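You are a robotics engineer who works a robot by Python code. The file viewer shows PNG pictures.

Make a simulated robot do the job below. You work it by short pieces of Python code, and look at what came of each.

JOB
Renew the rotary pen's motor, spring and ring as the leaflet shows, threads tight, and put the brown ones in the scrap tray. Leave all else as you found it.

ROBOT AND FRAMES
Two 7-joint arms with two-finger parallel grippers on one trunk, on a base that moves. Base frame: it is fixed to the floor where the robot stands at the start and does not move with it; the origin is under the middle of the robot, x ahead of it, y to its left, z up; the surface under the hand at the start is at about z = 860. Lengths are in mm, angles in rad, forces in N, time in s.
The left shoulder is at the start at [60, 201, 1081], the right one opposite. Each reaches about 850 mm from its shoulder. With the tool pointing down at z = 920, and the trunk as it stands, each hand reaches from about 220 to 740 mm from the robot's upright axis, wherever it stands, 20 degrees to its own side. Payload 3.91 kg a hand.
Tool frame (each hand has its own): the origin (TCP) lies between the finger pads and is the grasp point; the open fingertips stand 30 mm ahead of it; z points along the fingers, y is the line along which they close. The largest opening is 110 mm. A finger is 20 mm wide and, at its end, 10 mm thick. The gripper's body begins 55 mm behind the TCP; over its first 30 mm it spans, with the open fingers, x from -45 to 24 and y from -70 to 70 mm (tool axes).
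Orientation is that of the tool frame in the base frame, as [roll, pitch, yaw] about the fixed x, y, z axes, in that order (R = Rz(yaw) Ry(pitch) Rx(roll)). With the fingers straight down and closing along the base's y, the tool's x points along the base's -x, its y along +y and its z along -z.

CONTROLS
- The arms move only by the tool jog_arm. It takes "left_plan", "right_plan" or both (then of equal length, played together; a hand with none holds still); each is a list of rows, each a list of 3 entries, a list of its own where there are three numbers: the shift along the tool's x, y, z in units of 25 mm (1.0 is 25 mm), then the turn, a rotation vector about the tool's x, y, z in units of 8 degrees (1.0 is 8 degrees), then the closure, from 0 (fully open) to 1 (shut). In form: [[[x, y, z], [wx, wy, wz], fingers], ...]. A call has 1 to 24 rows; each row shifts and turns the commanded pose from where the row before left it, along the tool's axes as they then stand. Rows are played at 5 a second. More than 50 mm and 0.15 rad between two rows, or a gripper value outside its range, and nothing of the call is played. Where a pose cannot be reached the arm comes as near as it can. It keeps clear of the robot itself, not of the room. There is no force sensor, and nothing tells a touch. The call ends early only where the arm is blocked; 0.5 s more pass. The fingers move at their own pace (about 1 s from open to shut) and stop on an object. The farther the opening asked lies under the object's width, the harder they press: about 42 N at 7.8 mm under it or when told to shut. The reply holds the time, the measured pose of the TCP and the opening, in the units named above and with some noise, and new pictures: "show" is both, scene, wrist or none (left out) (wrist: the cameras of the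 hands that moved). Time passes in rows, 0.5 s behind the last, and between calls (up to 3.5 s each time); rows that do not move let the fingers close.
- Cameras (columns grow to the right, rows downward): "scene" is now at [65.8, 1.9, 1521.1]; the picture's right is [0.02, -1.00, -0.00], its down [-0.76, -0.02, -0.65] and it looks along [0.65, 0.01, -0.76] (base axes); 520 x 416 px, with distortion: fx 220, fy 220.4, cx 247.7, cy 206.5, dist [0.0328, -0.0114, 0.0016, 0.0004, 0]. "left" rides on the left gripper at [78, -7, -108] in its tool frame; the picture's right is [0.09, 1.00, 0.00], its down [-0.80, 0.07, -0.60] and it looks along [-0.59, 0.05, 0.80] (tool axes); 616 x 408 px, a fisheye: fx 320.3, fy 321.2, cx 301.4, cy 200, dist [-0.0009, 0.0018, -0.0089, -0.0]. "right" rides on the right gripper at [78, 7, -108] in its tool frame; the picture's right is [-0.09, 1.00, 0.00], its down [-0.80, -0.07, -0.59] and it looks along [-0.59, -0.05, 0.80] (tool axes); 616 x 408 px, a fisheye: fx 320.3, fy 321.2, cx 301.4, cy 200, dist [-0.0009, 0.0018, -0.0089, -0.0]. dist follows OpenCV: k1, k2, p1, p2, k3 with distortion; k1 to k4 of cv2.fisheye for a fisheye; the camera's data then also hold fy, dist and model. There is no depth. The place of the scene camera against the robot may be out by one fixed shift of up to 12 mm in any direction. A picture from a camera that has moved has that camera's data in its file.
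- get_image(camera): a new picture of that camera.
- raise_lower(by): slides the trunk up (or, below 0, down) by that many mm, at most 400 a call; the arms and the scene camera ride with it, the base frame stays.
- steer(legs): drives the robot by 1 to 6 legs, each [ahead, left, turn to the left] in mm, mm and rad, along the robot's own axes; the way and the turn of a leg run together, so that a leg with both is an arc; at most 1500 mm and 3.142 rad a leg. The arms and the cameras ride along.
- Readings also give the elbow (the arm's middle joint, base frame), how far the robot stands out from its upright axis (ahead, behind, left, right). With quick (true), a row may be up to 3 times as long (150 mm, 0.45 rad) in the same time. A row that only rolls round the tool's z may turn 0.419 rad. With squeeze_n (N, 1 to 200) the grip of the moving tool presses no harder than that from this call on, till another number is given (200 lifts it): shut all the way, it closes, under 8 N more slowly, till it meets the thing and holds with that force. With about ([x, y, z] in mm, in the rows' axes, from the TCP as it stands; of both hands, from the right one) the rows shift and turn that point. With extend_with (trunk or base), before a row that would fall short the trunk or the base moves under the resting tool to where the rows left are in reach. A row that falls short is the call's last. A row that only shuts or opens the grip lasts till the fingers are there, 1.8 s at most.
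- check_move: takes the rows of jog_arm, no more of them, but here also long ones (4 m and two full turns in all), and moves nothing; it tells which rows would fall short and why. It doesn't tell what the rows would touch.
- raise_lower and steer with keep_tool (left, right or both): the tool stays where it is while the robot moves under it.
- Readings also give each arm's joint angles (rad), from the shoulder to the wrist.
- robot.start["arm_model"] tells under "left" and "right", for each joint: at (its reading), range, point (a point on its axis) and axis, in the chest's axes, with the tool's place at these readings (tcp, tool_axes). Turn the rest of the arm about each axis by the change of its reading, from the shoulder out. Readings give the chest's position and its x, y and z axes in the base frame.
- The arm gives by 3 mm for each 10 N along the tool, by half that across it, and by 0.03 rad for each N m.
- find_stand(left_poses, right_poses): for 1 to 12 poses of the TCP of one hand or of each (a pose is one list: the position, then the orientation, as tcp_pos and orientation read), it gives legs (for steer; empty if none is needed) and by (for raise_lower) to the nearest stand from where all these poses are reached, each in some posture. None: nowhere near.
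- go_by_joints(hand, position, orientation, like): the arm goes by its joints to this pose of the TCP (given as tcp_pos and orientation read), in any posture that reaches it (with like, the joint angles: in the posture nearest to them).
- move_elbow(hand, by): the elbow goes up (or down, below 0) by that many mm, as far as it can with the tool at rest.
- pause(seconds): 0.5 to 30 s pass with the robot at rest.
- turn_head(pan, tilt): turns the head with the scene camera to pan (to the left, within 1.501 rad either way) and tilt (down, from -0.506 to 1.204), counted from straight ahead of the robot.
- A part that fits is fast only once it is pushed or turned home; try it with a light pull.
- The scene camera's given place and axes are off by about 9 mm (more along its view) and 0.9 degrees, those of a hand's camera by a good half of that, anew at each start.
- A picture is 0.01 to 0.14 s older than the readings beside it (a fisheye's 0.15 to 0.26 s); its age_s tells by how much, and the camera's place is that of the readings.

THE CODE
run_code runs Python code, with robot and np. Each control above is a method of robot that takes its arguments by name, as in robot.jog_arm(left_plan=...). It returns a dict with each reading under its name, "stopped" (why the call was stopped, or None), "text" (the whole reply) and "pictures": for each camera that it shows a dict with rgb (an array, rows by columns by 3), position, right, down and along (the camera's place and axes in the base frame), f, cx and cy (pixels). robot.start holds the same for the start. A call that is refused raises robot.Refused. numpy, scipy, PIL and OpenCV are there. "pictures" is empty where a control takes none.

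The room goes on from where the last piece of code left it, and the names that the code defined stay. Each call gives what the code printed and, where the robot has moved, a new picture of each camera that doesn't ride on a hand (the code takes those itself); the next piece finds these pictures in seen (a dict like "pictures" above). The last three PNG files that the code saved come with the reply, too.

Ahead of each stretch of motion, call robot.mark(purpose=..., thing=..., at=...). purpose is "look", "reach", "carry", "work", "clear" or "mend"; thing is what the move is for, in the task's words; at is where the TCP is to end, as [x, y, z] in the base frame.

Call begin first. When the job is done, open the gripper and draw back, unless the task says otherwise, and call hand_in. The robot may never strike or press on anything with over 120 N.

Request:
begin()

```text
The code runs in /workdir/runs/start0.
time: 0.0
left_tcp_pos: [413.4, 164.7, 1247.2]
left_orientation: [-3.142, -0.004, 3.141]
left_grip_width: 110.0
left_joint angles: [-0.454, 0.227, -0.03, 1.323, -0.316, 1.733, 0.396]
left_elbow: [125.3, 281.7, 1401.6]
right_tcp_pos: [415.8, -158.9, 1203.4]
right_orientation: [3.141, -0.001, 3.141]
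right_grip_width: 109.9
right_joint angles: [0.108, 0.274, 0.663, 1.454, -0.464, 1.656, 0.557]
right_elbow: [149.3, -319.6, 1385.9]
trunk travel left (down, up): [-525.0, 65.0]
robot x, y, heading: [-1.3, 1.3, 0.001]
stands out: [468.0, 287.0, 357.0, 402.0]
chest position: [1.0, -0.4, 1081.6]
chest axes: [[1.0, 0.0, -0.0015], [0.0, 1.0, 0.0001], [0.0015, -0.0001, 1.0]]
head pan, tilt: [0.021, 0.866]
at 0 s; pictures: scene
```

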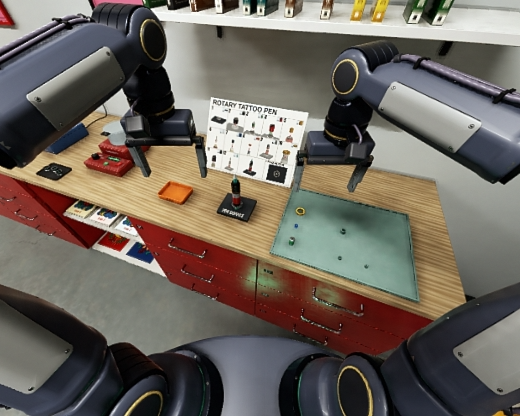

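```python
import cv2, json
from PIL import Image
print(robot.start.keys())
print({k:v for k,v in robot.start.items() if k not in('pictures','text')})
def save(p,name,scale=1,crop=None):
    a=p['rgb'] if isinstance(p,dict) else p
    if crop: a=a[crop[1]:crop[3],crop[0]:crop[2]]
    if scale!=1: a=cv2.resize(a,None,fx=scale,fy=scale,interpolation=cv2.INTER_CUBIC)
    Image.fromarray(a).save(name)
P={}
for c in['scene','left','right']:
    r=robot.get_image(camera=c)
    print(r.keys())
    P[c]=r['pictures'][c]
    print({k:v for k,v in P[c].items() if k!='rgb'})
save(P['scene'],'s.png',4,(140,80,440,320))
save(P['left'],'l.png',2)
save(P['right'],'r.png',2)
```

```text
dict_keys(['stopped', 'text', 'time', 'left_tcp_pos', 'left_orientation', 'left_grip_width', 'left_joint angles', 'left_elbow', 'right_tcp_pos', 'right_orientation', 'right_grip_width', 'right_joint angles', 'right_elbow', 'trunk travel left (down, up)', 'robot x, y, heading', 'stands out', 'chest position', 'chest axes', 'head pan, tilt', 'pictures', 'arm_model'])
{'stopped': None, 'time': 0.0, 'left_tcp_pos': [413.4, 164.7, 1247.2], 'left_orientation': [-3.142, -0.004, 3.141], 'left_grip_width': 110.0, 'left_joint angles': [-0.454, 0.227, -0.03, 1.323, -0.316, 1.733, 0.396], 'left_elbow': [125.3, 281.7, 1401.6], 'right_tcp_pos': [415.8, -158.9, 1203.4], 'right_orientation': [3.141, -0.001, 3.141], 'right_grip_width': 109.9, 'right_joint angles': [0.108, 0.274, 0.663, 1.454, -0.464, 1.656, 0.557], 'right_elbow': [149.3, -319.6, 1385.9], 'trunk travel left (down, up)': [-525.0, 65.0], 'robot x, y, heading': [-1.3, 1.3, 0.001], 'stands out': [468.0, 287.0, 357.0, 402.0], 'chest position': [1.0, -0.4, 1081.6], 'chest axes': [[1.0, 0.0, -0.0015], [0.0, 1.0, 0.0001], [0.0015, -0.0001, 1.0]], 'head pan, tilt':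 [0.021, 0.866], 'arm_model': {'left': {'at': [-0.45361, 0.22619, -0.02932, 1.32348, -0.31573, 1.73241, 0.39532], 'range': [[-2.25147, 2.25147], [-1.46608, 2.05949], [-2.56563, 2.56563], [0.03491, 2.6529], [-2.86234, 2.86234], [-2.00713, 2.00713], [-3.00197, 3.00197]], 'point': [[58.6, 146.3, -150.9], [58.3, 201.5, 0.3], [78.6, 226.0, 96.6], [126.0, 283.2, 321.2], [216.9, 245.3, 337.5], [410.1, 164.6, 372.0], [410.2, 164.6, 302.0]], 'axis': [[-0.0014, 0.343, 0.9394], [0.4387, 0.8443, -0.3076], [-0.2001, -0.2419, -0.9495], [0.4129, 0.858, -0.3056], [-0.9105, 0.3801, -0.1628], [0.3852, 0.9228, 0.0008], [-0.0021, 0.0001, 1.0]], 'slides': [False, False, False, False, False, False, False], 'tcp': [410.5, 164.6, 167.0], 'tool_axes': [[-1.0, 0.0001, -0.0021], [0.0001, 1.0, -0.0001], [0.0021, -0.0001, -1.0]]}, 'right': {'at': [0.10856, 0.27332, 0.6641, 1.45403, -0.46513, 1.65614, 0.55676], 'range': [[-2.25147, 2.25147], [-1.46608, 2.05949], [-2.56563, 2.56563], [0.03491, 2.6529], [-2.86234, 2.86234], [-2.00713, 2.00713], [-3.00197, 3.00197]], 'point': [[58.6, -146.2, -150.9], [58.3, -201.3, 0.3], [85.4, -237.6, 91.1], [148.6, -322.2, 302.8], [233.0, -269.7, 311.6], [412.6, -158.2, 330.2], [412.7, -158.1, 260.2]], 'axis': [[0.0014, 0.3428, -0.9394], [0.1078, 0.9339, 0.341], [0.2669, -0.3576, 0.8949], [-0.5053, 0.7388, 0.4459], [0.8462, 0.5257, 0.0878], [-0.5277, 0.8495, -0.001], [0.0027, 0.0006, -1.0]], 'slides': [False, False, False, False, False, False, False], 'tcp': [413.1, -158.1, 125.2], 'tool_axes': [[-1.0, 0.0009, -0.0027], [0.0009, 1.0, 0.0006], [0.0027, 0.0006, -1.0]]}}}
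dict_keys(['stopped', 'text', 'taken', 'pictures'])
{'position': array([  65.8,    1.9, 1521.1]), 'right': array([ 2.120e-02, -9.998e-01, -1.000e-04]), 'down': array([-0.7619, -0.0161, -0.6475]), 'along': array([ 0.6473,  0.0138, -0.7621]), 'f': 220.0, 'cx': 247.7, 'cy': 206.5, 'fy': 220.4, 'dist': array([ 0.0328, -0.0114,  0.0016,  0.0004,  0.    ]), 'model': 'radial', 'age_s': 0.032}
dict_keys(['stopped', 'text', 'taken', 'pictures'])
{'position': array([ 336.4,  157.2, 1353.6]), 'right': array([-8.95e-02,  9.96e-01,  5.00e-04]), 'down': array([0.8023, 0.0719, 0.5926]), 'along': array([ 0.5902,  0.0534, -0.8055]), 'f': 320.3, 'cx': 301.4, 'cy': 200.0, 'fy': 321.2, 'dist': array([-0.0009,  0.0018, -0.0089, -0.    ]), 'model': 'fisheye', 'age_s': 0.194}
dict_keys(['stopped', 'text', 'taken', 'pictures'])
{'position': array([ 338.9, -151.3, 1312.3]), 'right': array([ 8.86e-02,  9.96e-01, -3.00e-04]), 'down': array([ 0.8   , -0.071 ,  0.5958]), 'along': array([ 0.5934, -0.053 , -0.8031]), 'f': 320.3, 'cx': 301.4, 'cy': 200.0, 'fy': 321.2, 'dist': array([-0.0009,  0.0018, -0.0089, -0.    ]), 'model': 'fisheye', 'age_s': 0.257}
at 0 s; pictures: s.png, l.png, r.png
```

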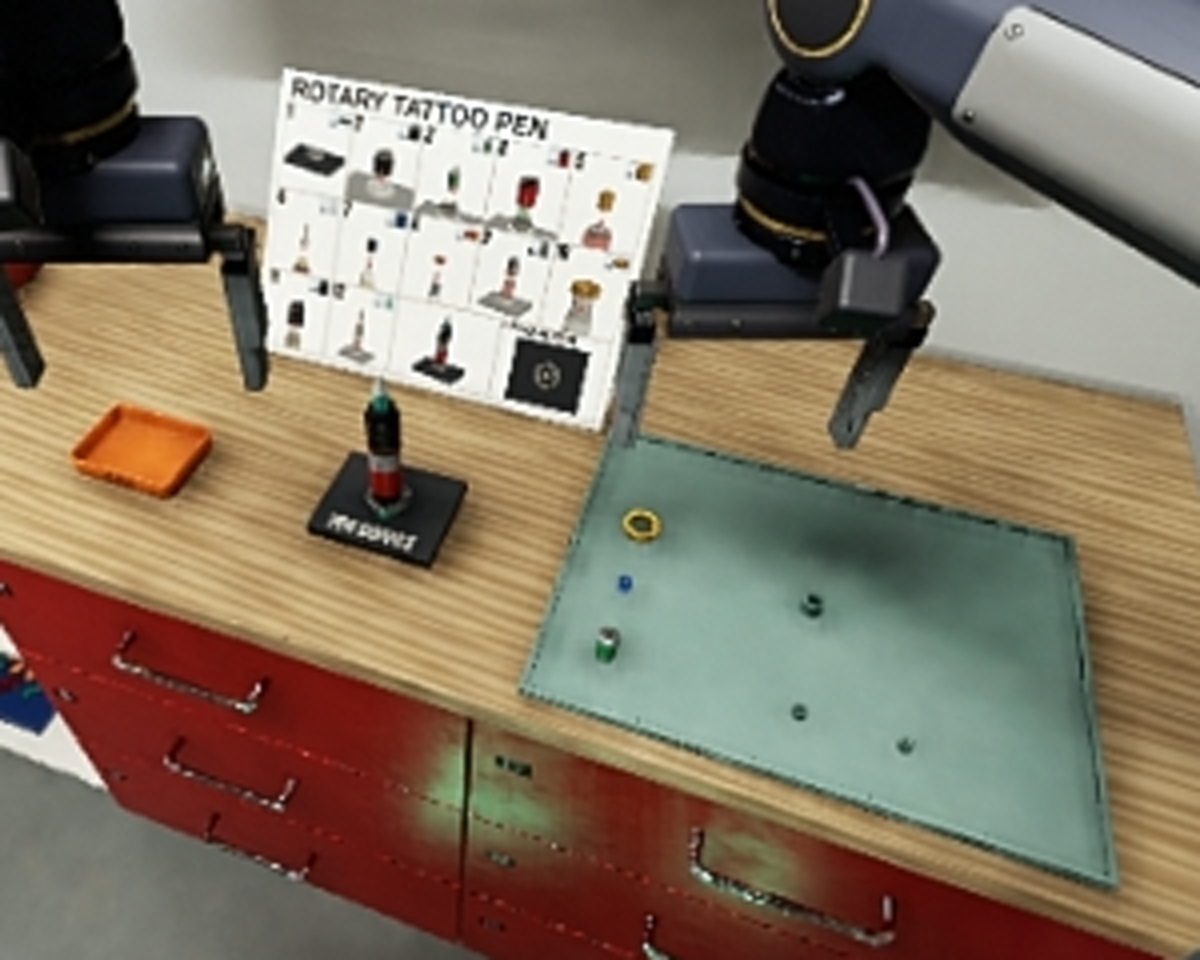

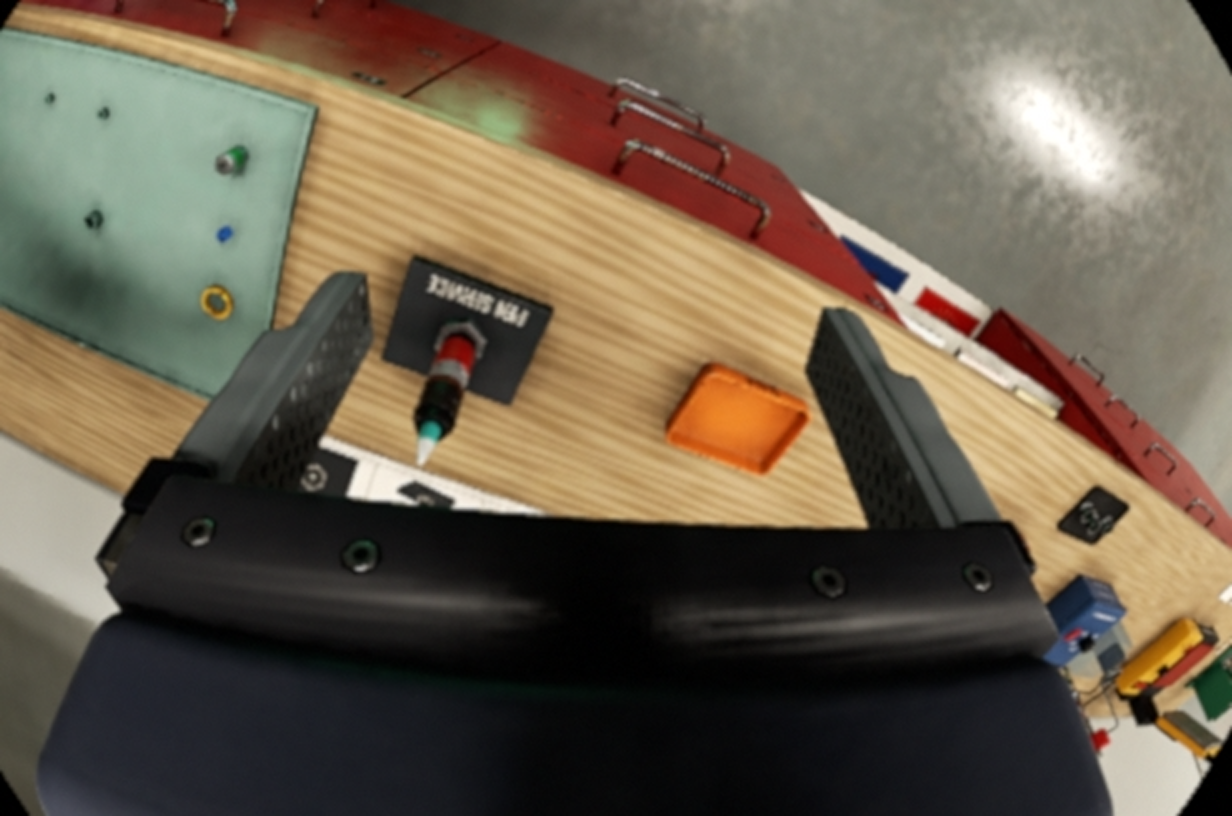

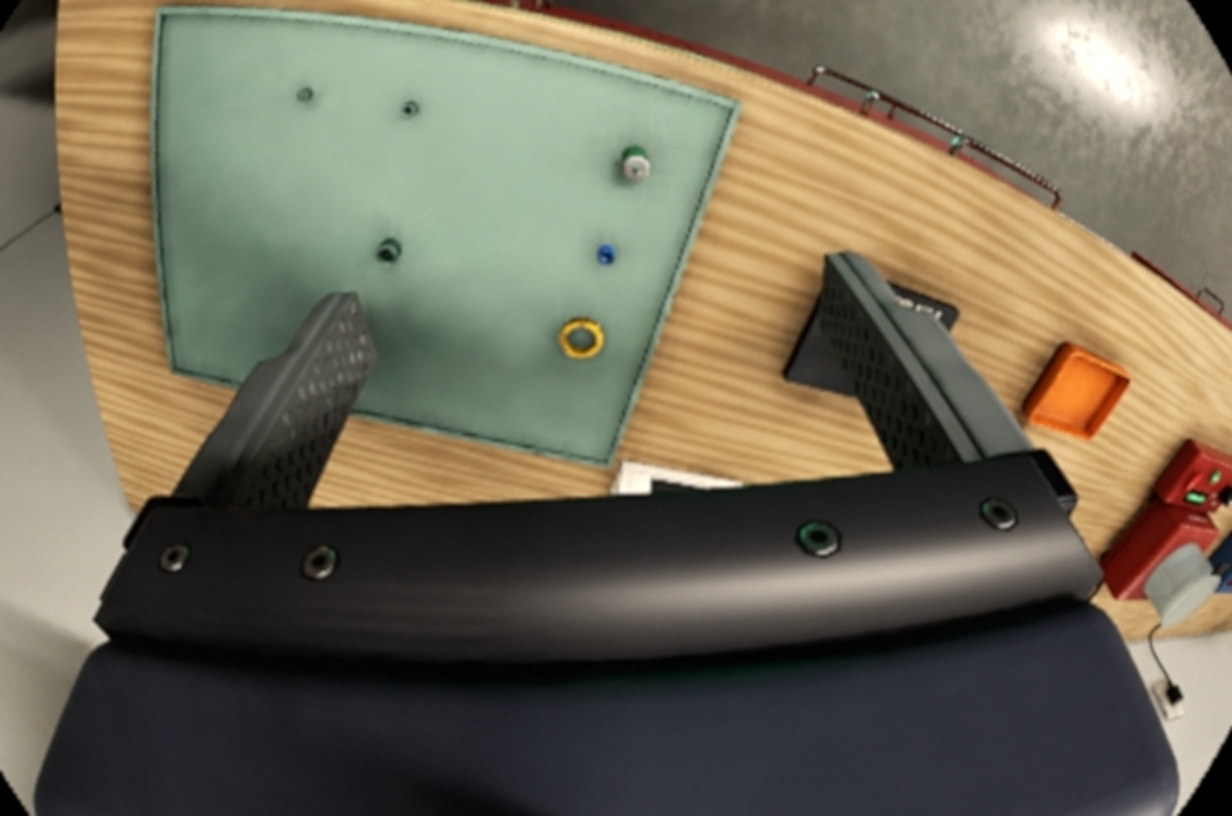

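```python
from scipy.spatial.transform import Rotation as Rot
from scipy.optimize import least_squares
np.set_printoptions(precision=3,suppress=True,linewidth=150)
def camR(p): return np.array([p['right'],p['down'],p['along']]).T
def ray(p,uv):
    K=np.array([[p['f'],0,p['cx']],[0,p['fy'],p['cy']],[0,0,1.]])
    u=np.array(uv,float).reshape(1,1,2)
    if p['model']=='fisheye':
        x=(u[0,0,0]-p['cx'])/p['f'];y=(u[0,0,1]-p['cy'])/p['fy'];td=np.hypot(x,y);t=td;k=p['dist']
        for _ in range(10): t=td/(1+k[0]*t**2+k[1]*t**4+k[2]*t**6+k[3]*t**8)
        d=np.array([x/max(td,1e-9)*np.sin(t),y/max(td,1e-9)*np.sin(t),np.cos(t)])
    else:
        n=cv2.undistortPoints(u,K,np.array(p['dist']))[0,0]; d=np.array([n[0],n[1],1.])
    d=camR(p)@d
    return d/np.linalg.norm(d)
def proj(p,X):
    X=np.array(X,float); one=X.ndim==1; sh=X.shape[:-1]; X=X.reshape(-1,3)
    c=(X-p['position'])@np.linalg.inv(camR(p)).T
    k=p['dist']
    if p['model']=='fisheye':
        r=np.hypot(c[:,0],c[:,1]);t=np.arctan2(r,c[:,2]);td=t*(1+k[0]*t**2+k[1]*t**4+k[2]*t**6+k[3]*t**8)
        x=c[:,0]/np.maximum(r,1e-9)*td;y=c[:,1]/np.maximum(r,1e-9)*td
    else:
        a=c[:,0]/c[:,2];b=c[:,1]/c[:,2];r2=a*a+b*b;s=1+k[0]*r2+k[1]*r2**2+k[4]*r2**3
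        x=a*s+2*k[2]*a*b+k[3]*(r2+2*a*a);y=b*s+k[2]*(r2+2*b*b)+2*k[3]*a*b
    return np.stack([x*p['f']+p['cx'],y*p['fy']+p['cy']],-1).reshape(sh+(2,))
def onz(p,uv,z):
    d=ray(p,uv);return p['position']+d*(z-p['position'][2])/d[2]
def tri(obs):
    A=np.zeros((3,3));b=np.zeros(3)
    for p,uv in obs:
        d=ray(p,uv);M=np.eye(3)-np.outer(d,d);A+=M;b+=M@p['position']
    X=np.linalg.solve(A,b)
    return X,[np.round(proj(p,X)-np.array(uv),1).tolist() for p,uv in obs]
def avgimg(c,n=6):
    ps=[robot.get_image(camera=c)['pictures'][c] for _ in range(n)]
    p=dict(ps[-1]);p['rgb']=np.mean([q['rgb'].astype(float) for q in ps],0).round().astype(np.uint8)
    for k in('position','right','down','along'): p[k]=np.mean([q[k] for q in ps],0)
    return p
S=lambda x,y:(140+(x+.5)/4-.5,80+(y+.5)/4-.5)
H=lambda x,y:((x+.5)/2-.5,(y+.5)/2-.5)
s,l,r=P['scene'],P['left'],P['right']
pts={'ring':[S(642,524),H(217,302),H(581,339)],'spring':[S(625,583),H(225,234),H(606,255)],'motor_top':[S(608,636),H(227,165),H(636,168)],
'h1':[S(812,604),H(94,219),H(388,251)],'h2':[S(799,712),H(104,113),H(410,108)],'h3':[S(906,745),H(50,98),H(305,94)],'matc':[S(520,692),H(318,107),H(740,102)]}
for k,v in pts.items():
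    print(k,tri(list(zip([s,l,r],v))),tri(list(zip([l,r],v[1:])))[0])
print('tip',tri([(s,S(380,378)),(l,H(421,464))]))
for a,b in [((308,527),(552,308)),((432,565),(415,256)),((467,484),(384,359))]: print('stand',tri([(s,S(*a)),(l,H(*b))]))
print('tray',tri([(l,H(738,418)),(r,H(1077,390))]))
for a in [(268,350),(602,430)]: print('leaf',onz(s,S(*a),860))
print(ray(s,S(285,68)),ray(s,S(674,130)))
s=avgimg('scene',10)
save(s,'s.png',10,(200,90,315,195))
```

```text
ring (array([ 608.784, -191.751,  863.353]), [[0.8, -0.1], [0.6, -1.1], [1.2, 0.9]]) [ 609.633 -193.834  862.357]
spring (array([ 536.03 , -165.3  ,  866.191]), [[0.6, 0.0], [0.5, -1.4], [1.1, 1.7]]) [ 536.421 -166.802  865.151]
motor_top (array([ 464.357, -138.499,  888.572]), [[0.6, 0.3], [0.2, -1.8], [1.4, 2.7]]) [ 464.492 -140.063  886.454]
h1 (array([ 513.232, -328.524,  869.619]), [[1.4, 0.4], [-0.2, -1.2], [3.4, 2.2]]) [ 516.353 -338.129  858.893]
h2 (array([ 407.515, -288.601,  870.426]), [[0.9, 0.5], [-0.6, -1.8], [2.9, 3.2]]) [ 407.758 -294.551  862.463]
h3 (array([ 380.738, -363.696,  872.176]), [[1.1, 0.6], [-0.9, -1.6], [3.5, 3.0]]) [ 380.798 -373.965  860.327]
matc (array([425.985, -63.033, 861.3  ]), [[-0.1, 0.1], [-0.2, -1.6], [0.1, 2.1]]) [425.923 -62.853 860.632]
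tip (array([ 639.369,   57.168, 1022.999]), [[0.5, -1.5], [1.4, -3.4]])
stand (array([608.537, 135.804, 849.321]), [[-0.0, 0.0], [-0.1, 0.1]])
stand (array([565.106,  12.843, 849.098]), [[-0.0, 0.0], [-0.0, 0.0]])
stand (array([669.071, -22.229, 853.258]), [[0.4, -0.7], [0.9, -1.5]])
tray (array([704.437, 324.081, 861.758]), [[0.1, -0.7], [0.0, 0.7]])
leaf [862.753 209.591 860.   ]
leaf [ 739.179 -164.321  860.   ]
[ 0.905  0.167 -0.391] [ 0.872 -0.225 -0.434]
at 0 s; pictures: s.png
```

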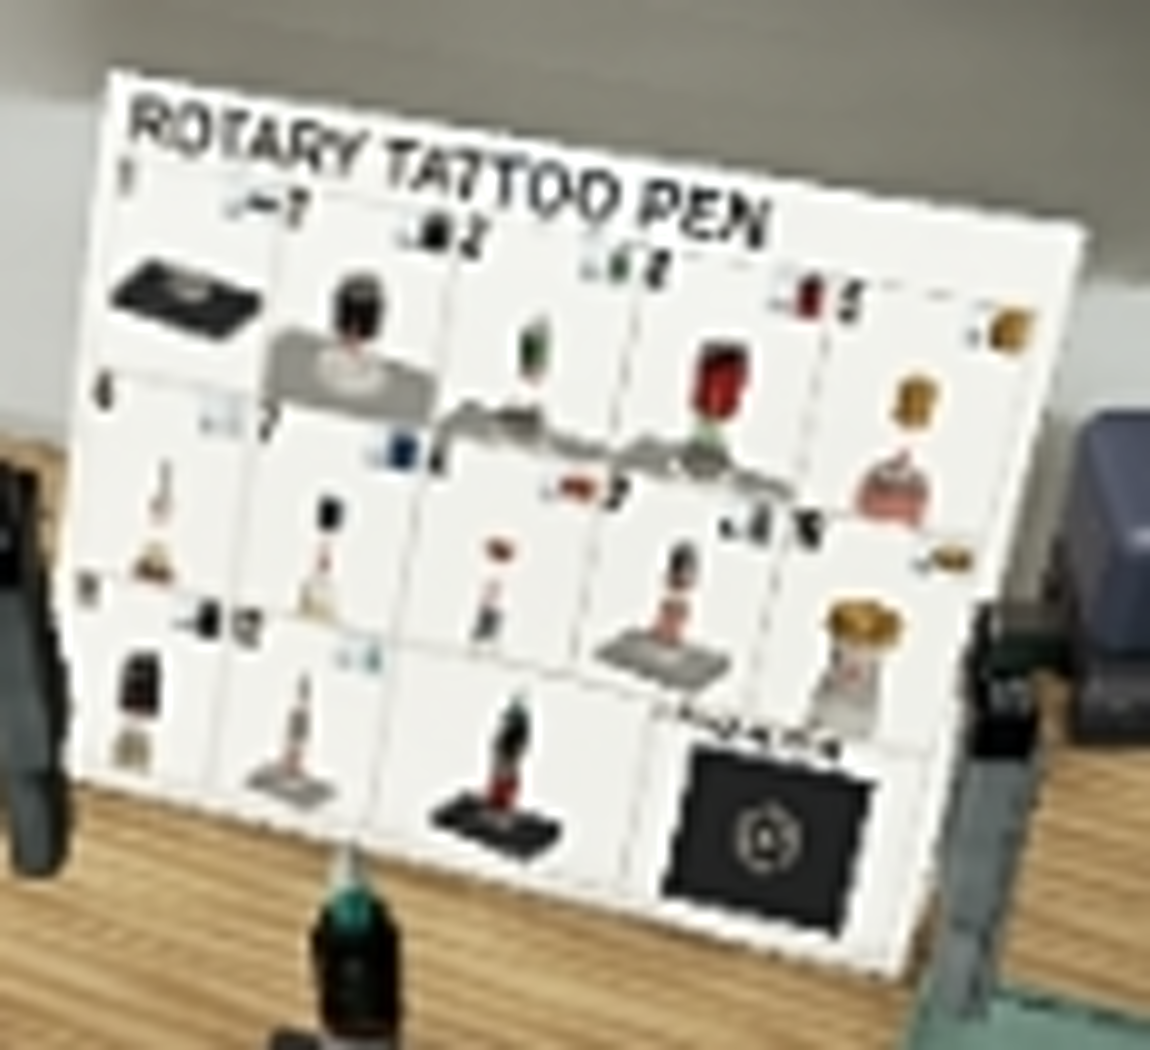

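```python
l=avgimg('left',8);r=avgimg('right',8)
P0={'s':s,'l':l,'r':r}
for k in 'lr': print({a:b for a,b in P0[k].items() if a!='rgb'})
print([ (robot.get_image(camera='right')['pictures']['right']['position']).tolist() for _ in range(4)])
print(robot.get_image(camera='right')['text'])
# bench edge, handles
e=[onz(s,S(*a),857) for a in[(10,562),(470,718),(1100,905)]];print(e)
print('handle',tri([(s,S(118,662)),(l,H(767,208))]),tri([(s,S(252,708)),(l,H(631,145))]))
print('handle',tri([(l,H(767,208)),(r,H(1058,190))]),tri([(l,H(631,145)),(r,H(872,94))]))
print('matcorners',[onz(r,H(*a),860) for a in[(740,102),(157,8),(172,372),(611,466)]])
AM=robot.start['arm_model']
def fk(side,q):
    m=AM[side];R=np.eye(3);t=np.zeros(3);pts=[]
    for i in range(7):
        a=np.array(m['axis'][i]);a/=np.linalg.norm(a);p=np.array(m['point'][i])
        pts.append(R@p+t)
        Ri=Rot.from_rotvec(a*(q[i]-m['at'][i])).as_matrix()
        t=R@(p-Ri@p)+t;R=R@Ri
    return R@np.array(m['tcp'])+t,R@np.array(m['tool_axes']).T,np.array(pts)
p,R,pts=fk('right',AM['right']['at']);print(np.linalg.norm(pts[3]-pts[1]),np.linalg.norm(pts[5]-pts[3]),np.linalg.norm(p-pts[5]))
p,R,pts=fk('right',[0,0,0,0.035,0,0,0]);print(pts,p,R,np.linalg.norm(pts[5]-pts[1]))
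save(l,'l.png',8,(170,115,290,245))
save(r,'r.png',5,(130,20,350,200))
```

```text
{'position': array([ 336.4,  157.2, 1353.6]), 'right': array([-0.09 ,  0.996,  0.001]), 'down': array([0.802, 0.072, 0.593]), 'along': array([ 0.59 ,  0.053, -0.806]), 'f': 320.3, 'cx': 301.4, 'cy': 200.0, 'fy': 321.2, 'dist': array([-0.001,  0.002, -0.009, -0.   ]), 'model': 'fisheye', 'age_s': 0.194}
{'position': array([ 338.9, -151.3, 1312.3]), 'right': array([ 0.089,  0.996, -0.   ]), 'down': array([ 0.8  , -0.071,  0.596]), 'along': array([ 0.593, -0.053, -0.803]), 'f': 320.3, 'cx': 301.4, 'cy': 200.0, 'fy': 321.2, 'dist': array([-0.001,  0.002, -0.009, -0.   ]), 'model': 'fisheye', 'age_s': 0.257}
[[338.9, -151.3, 1312.3], [338.9, -151.3, 1312.3], [338.9, -151.3, 1312.3], [338.9, -151.3, 1312.3]]
taken
[array([555.184, 407.422, 857.   ]), array([404.174, -21.821, 857.   ]), array([ 273.227, -465.064,  857.   ])]
handle (array([546.707, 353.808, 689.454]), [[-0.9, 0.2], [-1.7, 0.3]]) (array([493.037, 198.589, 693.783]), [[-0.4, 0.2], [-0.8, 0.4]])
handle (array([535.829, 350.734, 710.898]), [[0.2, -1.2], [-0.0, 1.1]]) (array([513.973, 208.909, 467.278]), [[-1.0, -11.0], [2.3, 10.9]])
matcorners [array([423.106, -62.839, 860.   ]), array([ 268.99 , -490.153,  860.   ]), array([ 599.39 , -609.596,  860.   ]), array([ 751.09 , -180.707,  860.   ])]
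338.04903490470133 311.99801281418445 205.00063414536064
[[  58.6   -146.2   -150.9  ]
 [  58.293 -201.308    0.297]
 [  58.159 -236.113   95.614]
 [  57.852 -317.261  317.838]
 [  61.191 -351.391  411.544]
 [  68.346 -424.174  610.758]
 [  70.738 -448.063  676.512]] [  75.228 -494.386  803.237] [[ 0.999 -0.     0.034]
 [ 0.012  0.939 -0.343]
 [-0.031  0.343  0.939]] 649.9479733554939
at 0 s; pictures: l.png, r.png
```

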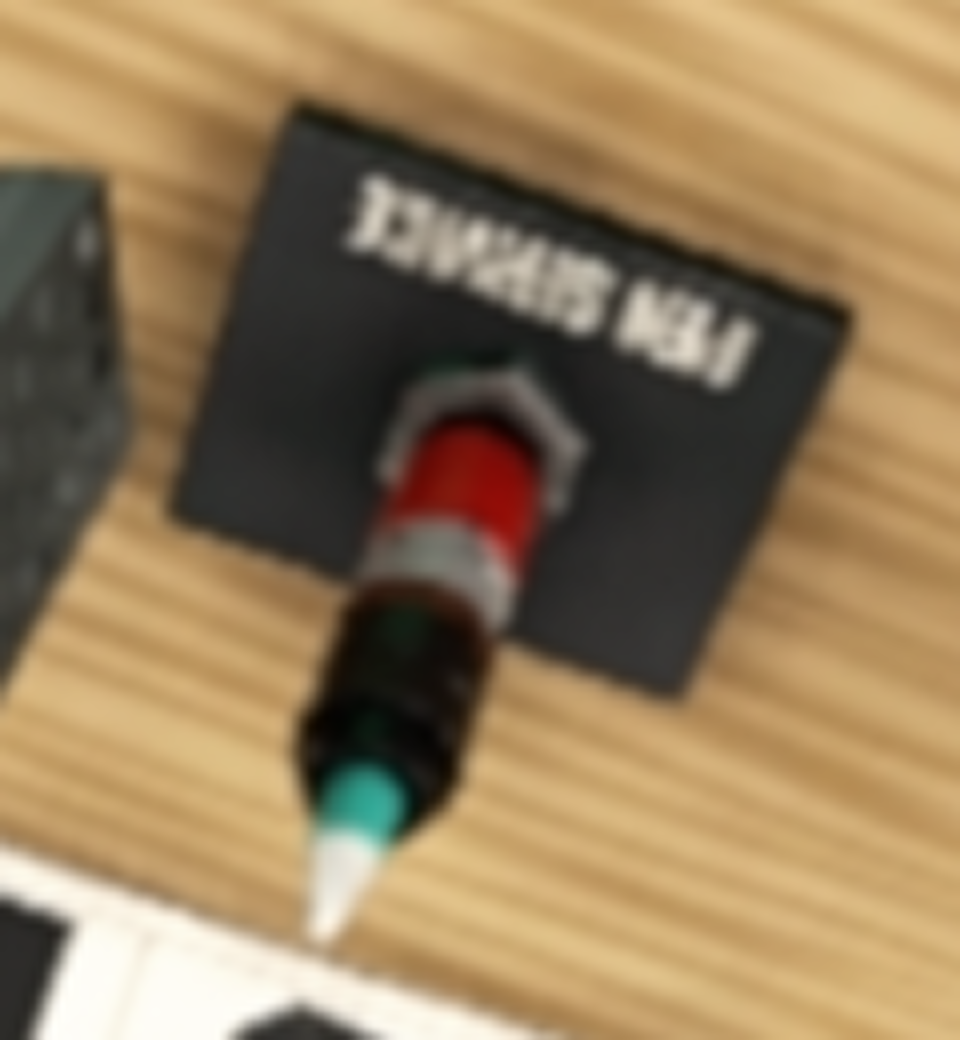

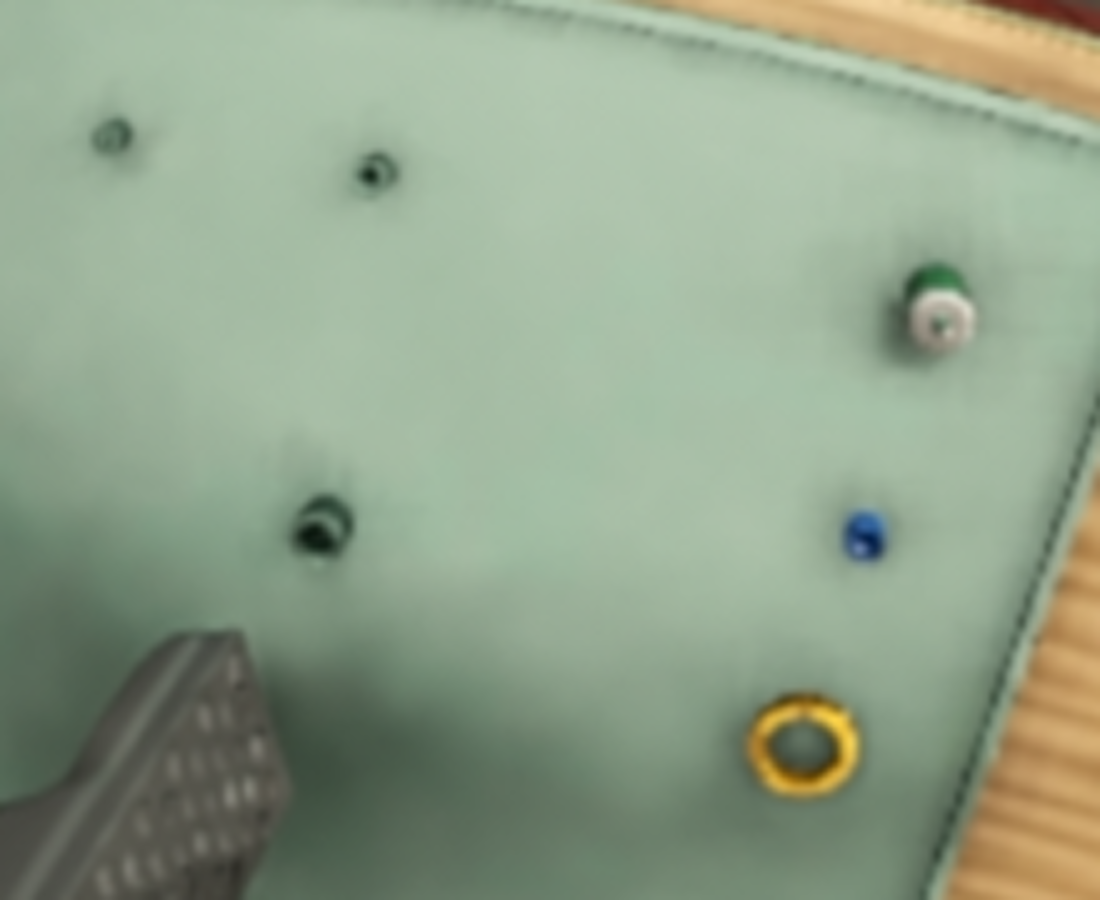

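```python
robot.mark(purpose='reach',thing='rotary pen',at=[495,55,1203])
res=robot.steer(legs=[[0,0,-0.333],[35,365,0]])
print(res['text'])
P1={c:robot.get_image(camera=c)['pictures'][c] for c in['scene','left','right']}
save(P1['scene'],'s.png',4,(130,80,430,320));save(P1['left'],'l.png',2);save(P1['right'],'r.png',2)
```

```text
time: 3.4
left_tcp_pos: [595.6, 348.2, 1245.4]
left_orientation: [-3.141, -0.001, 2.808]
left_grip_width: 110.0
left_joint angles: [-0.454, 0.227, -0.028, 1.323, -0.316, 1.733, 0.396]
left_elbow: [363.6, 557.4, 1401.4]
right_tcp_pos: [493.8, 43.9, 1203.9]
right_orientation: [3.139, -0.001, 2.81]
right_grip_width: 109.9
right_joint angles: [0.11, 0.272, 0.663, 1.454, -0.464, 1.656, 0.557]
right_elbow: [188.5, -24.2, 1384.7]
trunk travel left (down, up): [-525.0, 65.0]
robot x, y, heading: [154.6, 328.7, -0.326]
stands out: [468.0, 287.0, 356.0, 403.0]
chest position: [151.2, 327.8, 1081.2]
chest axes: [[0.946, -0.3243, -0.0014], [0.3243, 0.946, 0.0008], [0.0011, -0.0013, 1.0]]
head pan, tilt: [0.021, 0.866]
at 3 s; pictures: scene, s.png, l.png, r.png
```

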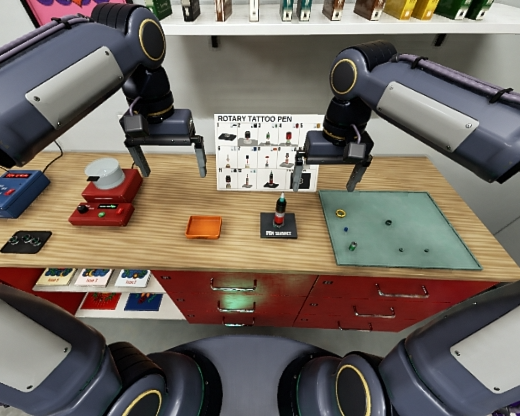

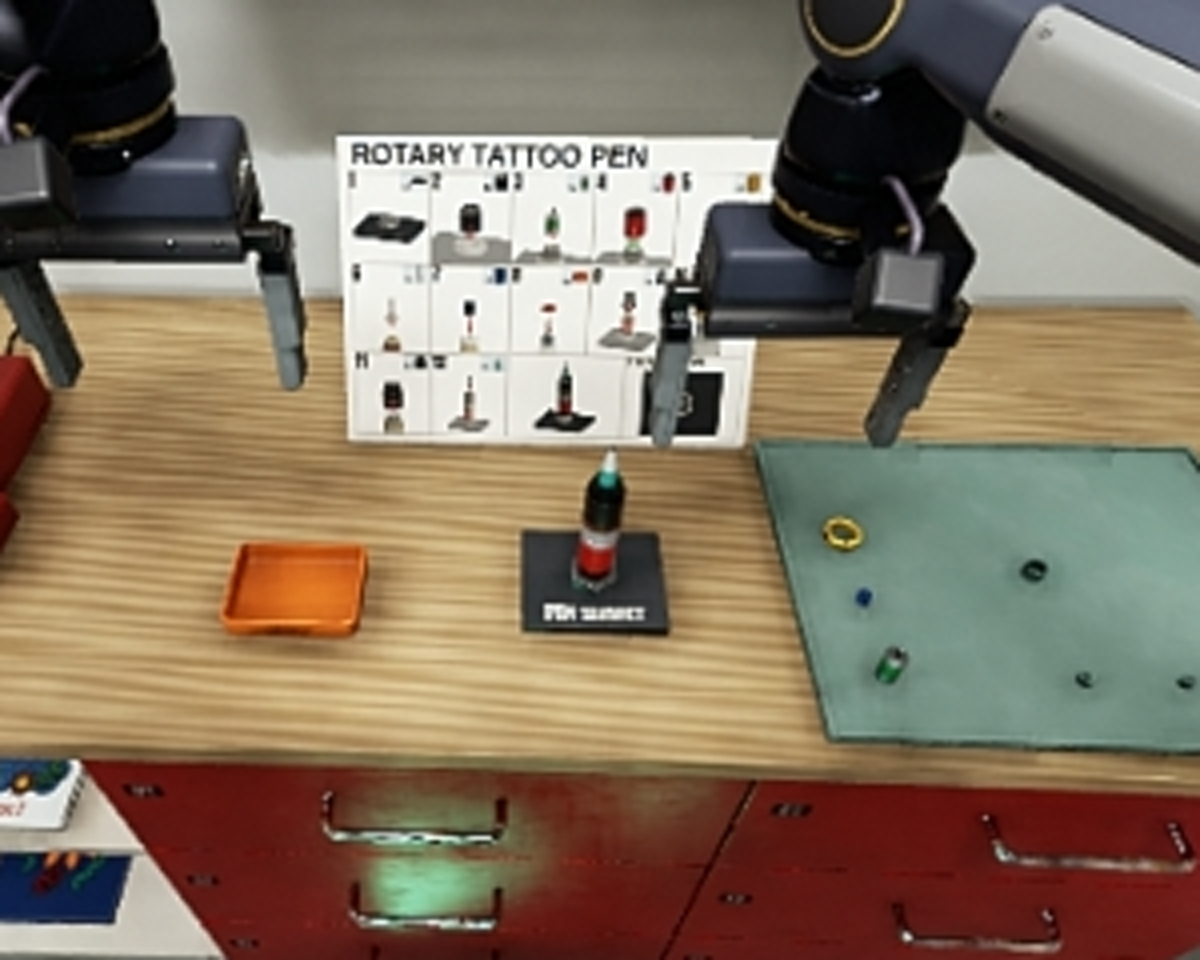

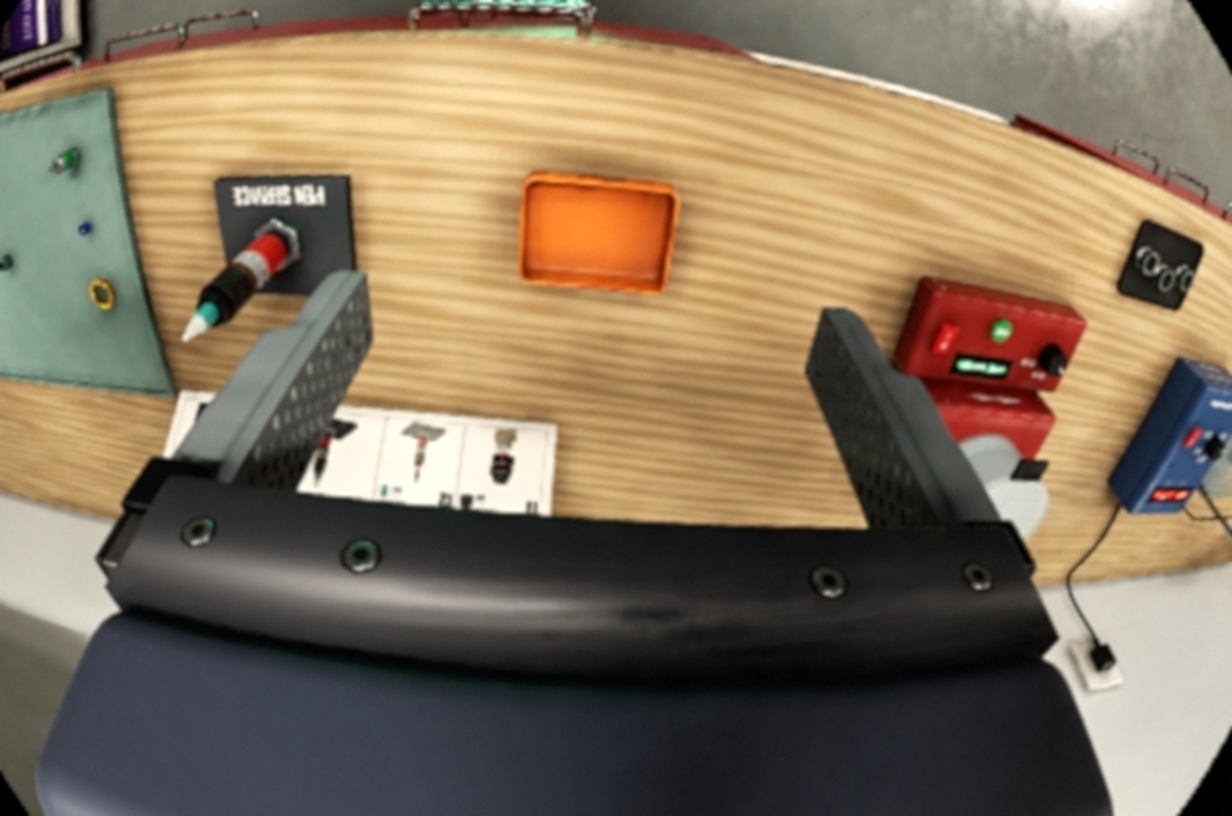

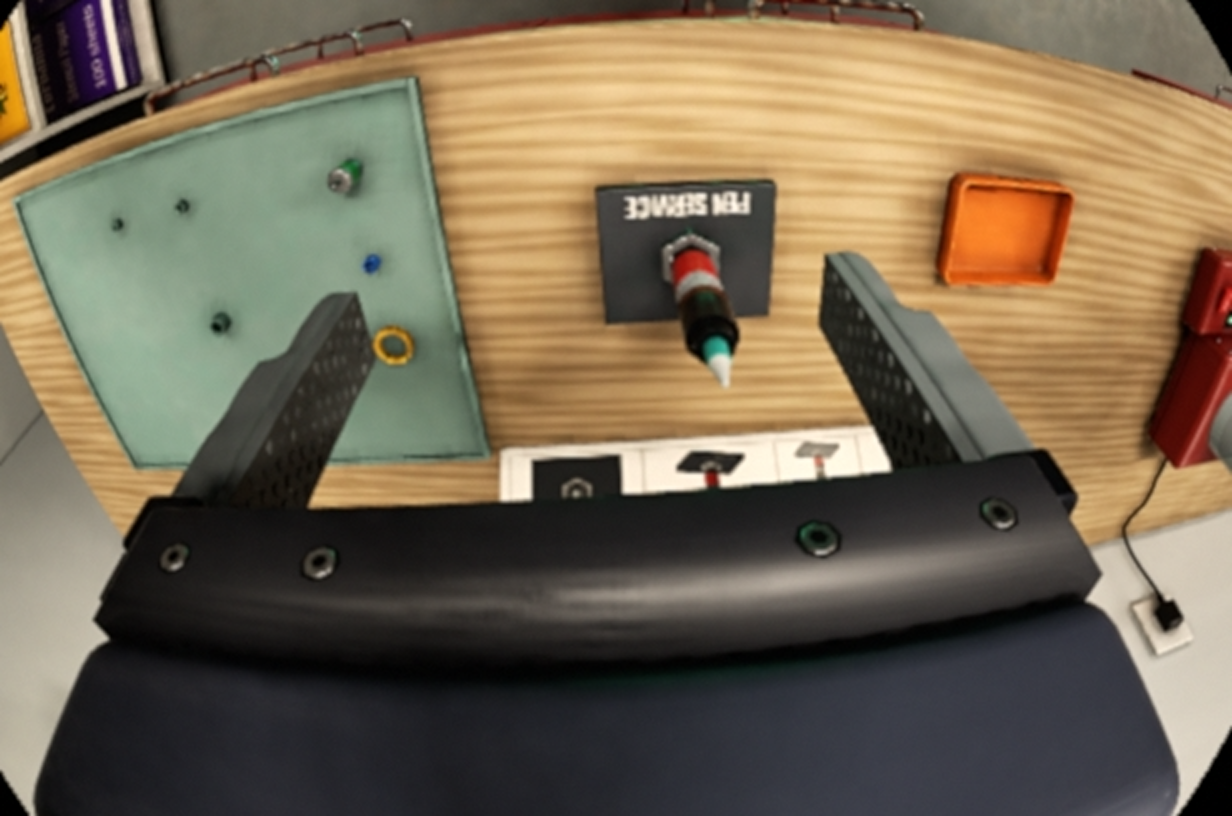

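```python
TH=-0.3325
RW=Rot.from_euler('z',TH).as_matrix()   # bench frame -> base frame
def toW(p):
    q=dict(p)
    for k in('position','right','down','along'): q[k]=RW.T@np.array(p[k])
    return q
W0={k:toW(v) for k,v in P0.items()};W1={k[0]:toW(v) for k,v in P1.items()}
S1=lambda x,y:(130+(x+.5)/4-.5,80+(y+.5)/4-.5)
print('leafTL',tri([(W0['s'],S(285,68)),(W1['s'],S1(337,136))]))
print('leafBL',tri([(W1['l'],H(558,424)),(W1['s'],S1(350,440))]))
print('leafBR',tri([(W0['r'],H(623,461)),(W1['r'],H(501,448)),(W1['l'],H(181,391))]))
print('tip',tri([(W0['l'],H(421,464)),(W1['l'],H(184,341)),(W1['r'],H(727,386))]))
print('stand',[tri([(W0['l'],H(*a)),(W1['l'],H(*b)),(W1['r'],H(*c))]) for a,b,c in[((552,308),(351,176),(775,180)),((415,256),(215,178),(597,185))]])
print('tray',tri([(W0['l'],H(738,418)),(W0['r'],H(1077,390)),(W1['l'],H(598,232)),(W1['r'],H(1005,230))]))
print('ring',tri([(W0['l'],H(217,302)),(W0['r'],H(581,339)),(W1['l'],H(102,294)),(W1['r'],H(393,345))]))
print('bracket',tri([(W0['s'],(219,38)),(W1['s'],(215,47))]),tri([(W0['s'],(219,38)),(W1['s'],(441,47))]))
print('shelf edge ray',ray(W1['s'],(260,30)),W1['s']['position'])
a=robot.get_image(camera='right')['pictures']['right']['rgb'];print(np.abs(a.astype(int)-P1['right']['rgb']).mean())
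def pose_of(res,side):
    return RW.T@np.array(res[side+'_tcp_pos']),RW.T@Rot.from_euler('xyz',res[side+'_orientation']).as_matrix()
RD=np.diag([-1.,1,-1])
def Rz(d): return Rot.from_euler('z',d,degrees=True).as_matrix()
def Ry(d): return Rot.from_euler('y',d,degrees=True).as_matrix()
def Rx(d): return Rot.from_euler('x',d,degrees=True).as_matrix()
for sd in('left','right'):
    p,R=pose_of(res,sd);print(sd,p,Rot.from_matrix(R@RD.T).as_rotvec())
    print(fk(sd,res[sd+'_joint angles'])[0])
print(RW.T@np.array(res['chest position']))
```

```text
leafTL (array([ 927.077,  512.432, 1099.946]), [[0.0, -0.2], [0.0, 0.3]])
leafBL (array([775.747, 508.667, 841.448]), [[1.1, -1.5], [0.5, -0.7]])
leafBR (array([756.481,  82.024, 861.713]), [[-0.4, -0.9], [1.2, 2.2], [-0.3, -1.3]])
tip (array([ 572.604,  259.507, 1042.478]), [[-1.6, -1.2], [0.4, -1.7], [2.4, 2.9]])
stand [(array([519.107, 323.949, 866.615]), [[0.1, -1.3], [-0.3, -1.2], [0.9, 2.8]]), (array([513.691, 196.773, 875.472]), [[-1.3, -1.9], [-0.2, -1.6], [2.7, 3.3]])]
tray (array([557.341, 530.519, 867.423]), [[-1.2, -0.9], [0.5, 0.7], [1.0, -1.5], [0.2, 1.3]])
ring (array([632.105,  15.036, 870.437]), [[-1.9, -2.3], [0.5, -0.2], [0.0, -1.0], [2.9, 3.0]])
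bracket (array([1021.575,  497.069, 1287.029]), [[0.0, -1.0], [0.1, 1.2]]) (array([ 370.433,  175.316, 1449.167]), [[0.0, -4.4], [-2.2, 5.3]])
shelf edge ray [ 0.98  -0.02  -0.196] [ 100.983  361.353 1521.1  ]
5.348504742806213
left [ 449.324  523.537 1245.4  ] [-0.001  0.001 -0.001]
[410.459 164.035 167.056]
right [ 452.425  202.675 1203.9  ] [0.003 0.001 0.001]
[ 413.085 -158.824  125.312]
[  35.922  359.199 1081.2  ]
at 3 s; pictures: none, as the robot has not moved
```

```python
CMD={'left':[np.array([449.3,523.5,1246.]),RD.copy(),0.0],'right':[np.array([452.2,202.7,1204.2]),RD.copy(),0.0]}
LOG=[];LAST={'res':res}
def clo(w): return float(np.clip(1-w/110.,0,1))
def rows_from(side,poses):
    p,R,g=CMD[side];rows=[]
    for (p2,R2,g2) in poses:
        d=R.T@(p2-p);w=Rot.from_matrix(R.T@R2).as_rotvec()
        rows.append([(d/25).tolist(),(np.degrees(w)/8).tolist(),float(g2)]);p,R=p2,R2
    return rows
def ease(n):
    if n<=2: return np.arange(1,n+1)/n
    v=np.ones(n);v[0]=v[-1]=0.5
    return np.cumsum(v)/v.sum()
def seg(a,p2=None,R2=None,g2=None,v=35.,w=0.13,n=None,smooth=True):
    p,R,g=a
    p2=p if p2 is None else np.array(p2,float);R2=R if R2 is None else R2;g2=g if g2 is None else g2
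    rv=Rot.from_matrix(R.T@R2).as_rotvec()
    if n is None:
        m=max(np.linalg.norm(p2-p)/v,np.linalg.norm(rv)/w)
        n=max(1,int(np.ceil(m-1e-9)))
        if smooth and n>=2: n+=1
    ss=ease(n) if smooth else np.arange(1,n+1)/n
    return [(p+(p2-p)*s,R@Rot.from_rotvec(rv*s).as_matrix(),g+(g2-g)*s) for s in ss]
def report(res,sides=('right',)):
    for sd in sides:
        p,R=pose_of(res,sd);e=p-CMD[sd][0];er=Rot.from_matrix(R@CMD[sd][1].T).as_rotvec()
        print(sd,'t',res['time'],'cmd',np.round(CMD[sd][0],1),'err',np.round(e,1),'rot',np.round(er,3),'w',res[sd+'_grip_width'],'q',res[sd+'_joint angles'],'chz',res['chest position'][2])
    if res['stopped']: print('STOPPED',res['stopped']);print(res['text'])
def play(right=None,left=None,quiet=False,**kw):
    n=max(len(right or []),len(left or []))
    pl={}
    for sd,ps in(('right',right),('left',left)):
        if ps: pl[sd]=list(ps)+[ps[-1]]*(n-len(ps))
    k=int(np.ceil(n/24));sz=int(np.ceil(n/k))
    for i in range(0,n,sz):
        args={sd+'_plan':rows_from(sd,ps[i:i+sz]) for sd,ps in pl.items()}
        res=robot.jog_arm(**args,**kw)
        for sd,ps in pl.items(): CMD[sd]=[x.copy() if hasattr(x,'copy') else x for x in ps[i:i+sz][-1]]
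        LAST['res']=res
        LOG.append({'res':{a:b for a,b in res.items() if a!='pictures'},'cmd':{sd:[np.array(CMD[sd][0]),np.array(CMD[sd][1]),CMD[sd][2]] for sd in CMD}})
        if res['stopped']:
            report(res,pl.keys());raise RuntimeError('stopped')
    if not quiet: report(res,pl.keys())
    return res
def check(right=None,left=None):
    a={}
    if right:a['right_plan']=rows_from('right',right)
    if left:a['left_plan']=rows_from('left',left)
    print(robot.check_move(**a)['text'])
def mark(purpose,thing,at): robot.mark(purpose=purpose,thing=thing,at=[round(float(x),1) for x in RW@np.array(at,float)])
SH={}
def shot(c,name=None,n=5):
    p=toW(avgimg(c,n))
    if c in CMD:
        p['cmd']=[np.array(CMD[c][0]),np.array(CMD[c][1])];p['meas']=pose_of(LAST['res'],c);p['w']=LAST['res'][c+'_grip_width'];p['q']=LAST['res'][c+'_joint angles']
    p['cam']=c;p['log']=len(LOG)-1
    if name: SH[name]=p
    return p
A=seg(CMD['right'],[690,285,1140],Ry(-50)@RD)
check(right=A)
mark('look','leaflet',[690,285,1140])
play(right=A)
p=shot('right','leafA',8)
save(p['rgb'][::-1,::-1][130:408,60:560].copy(),'r.png',3)
```

```text
every row is in reach
right t 6.2 cmd [ 690.  285. 1140.] err [-0.6 -0.1  0.7] rot [-0.     0.004 -0.002] w 109.9 q [-0.136, 0.642, 0.408, 1.424, -1.346, 0.764, 1.11] chz 1081.5
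at 6 s; pictures: scene, r.png
```

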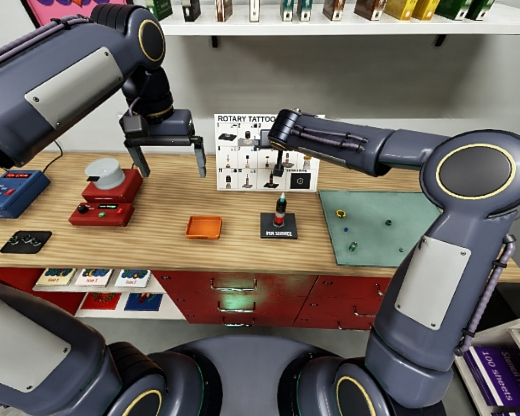

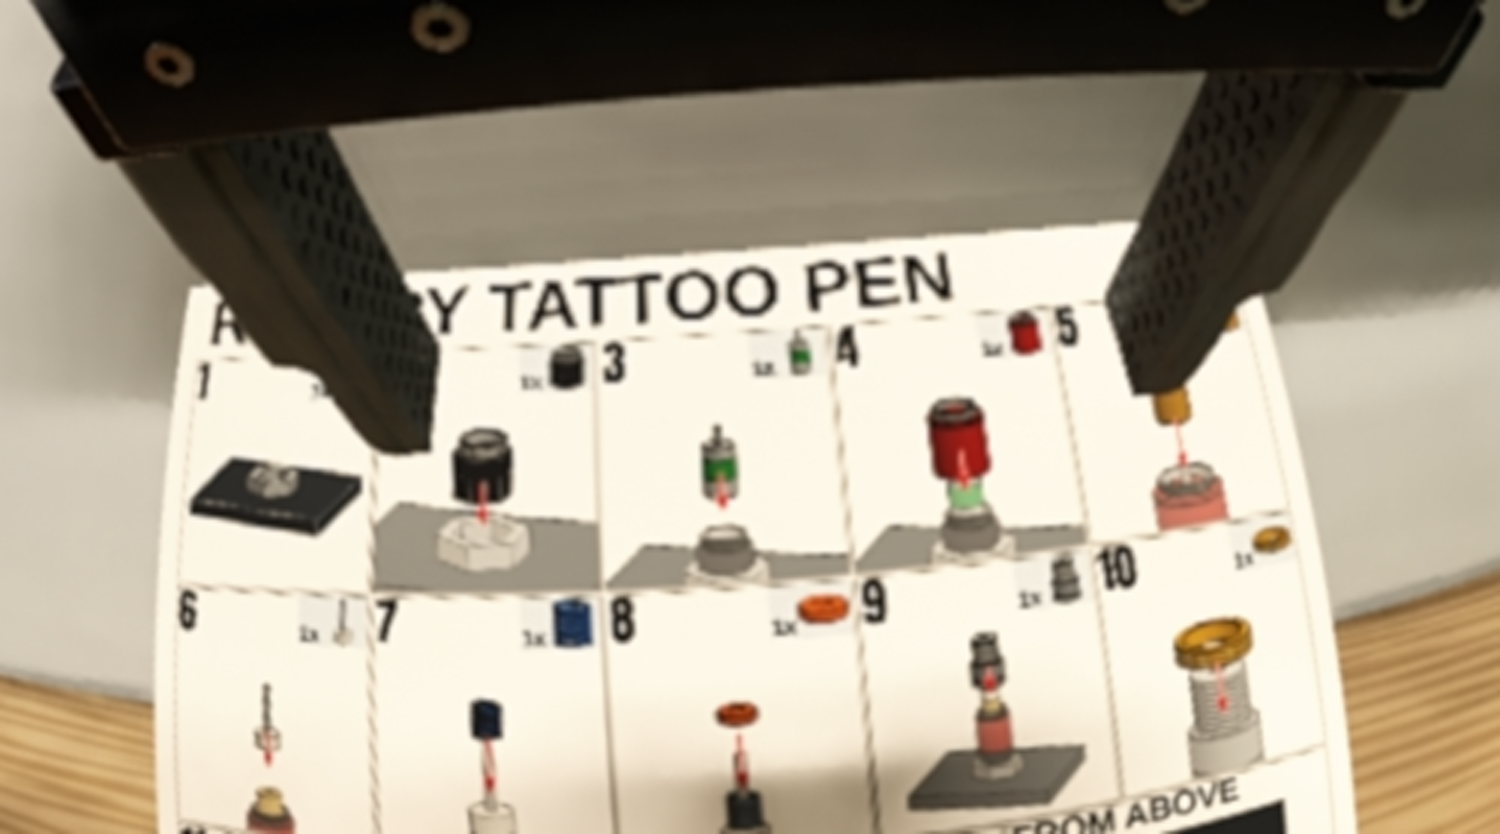

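```python
def sharpen(a,s=1.0,k=1.0):
    a=a.astype(np.float32);b=cv2.GaussianBlur(a,(0,0),s);return np.clip(a+k*(a-b),0,255).astype(np.uint8)
p=shot('right','leafA',20)
a=sharpen(p['rgb'][::-1,::-1].copy(),1.2,1.2)
save(a,'a.png',6,(170,230,340,408));save(a,'b.png',6,(330,220,510,408))
B=seg(CMD['right'],[641,270,1100],Ry(-30)@RD)
mark('look','leaflet',[641,270,1100])
play(right=B)
p=shot('right','leafB',16)
save(sharpen(p['rgb'][::-1,::-1].copy(),1.2,1.0),'c.png',4,(110,150,510,408))
```

```text
right t 7.5 cmd [ 641.  270. 1100.] err [-1.3  0.2 -0.1] rot [-0.003 -0.001 -0.002] w 109.9 q [-0.051, 0.641, 0.503, 1.415, -1.005, 0.993, 0.838] chz 1081.5
at 7 s; pictures: scene, a.png, b.png, c.png
```

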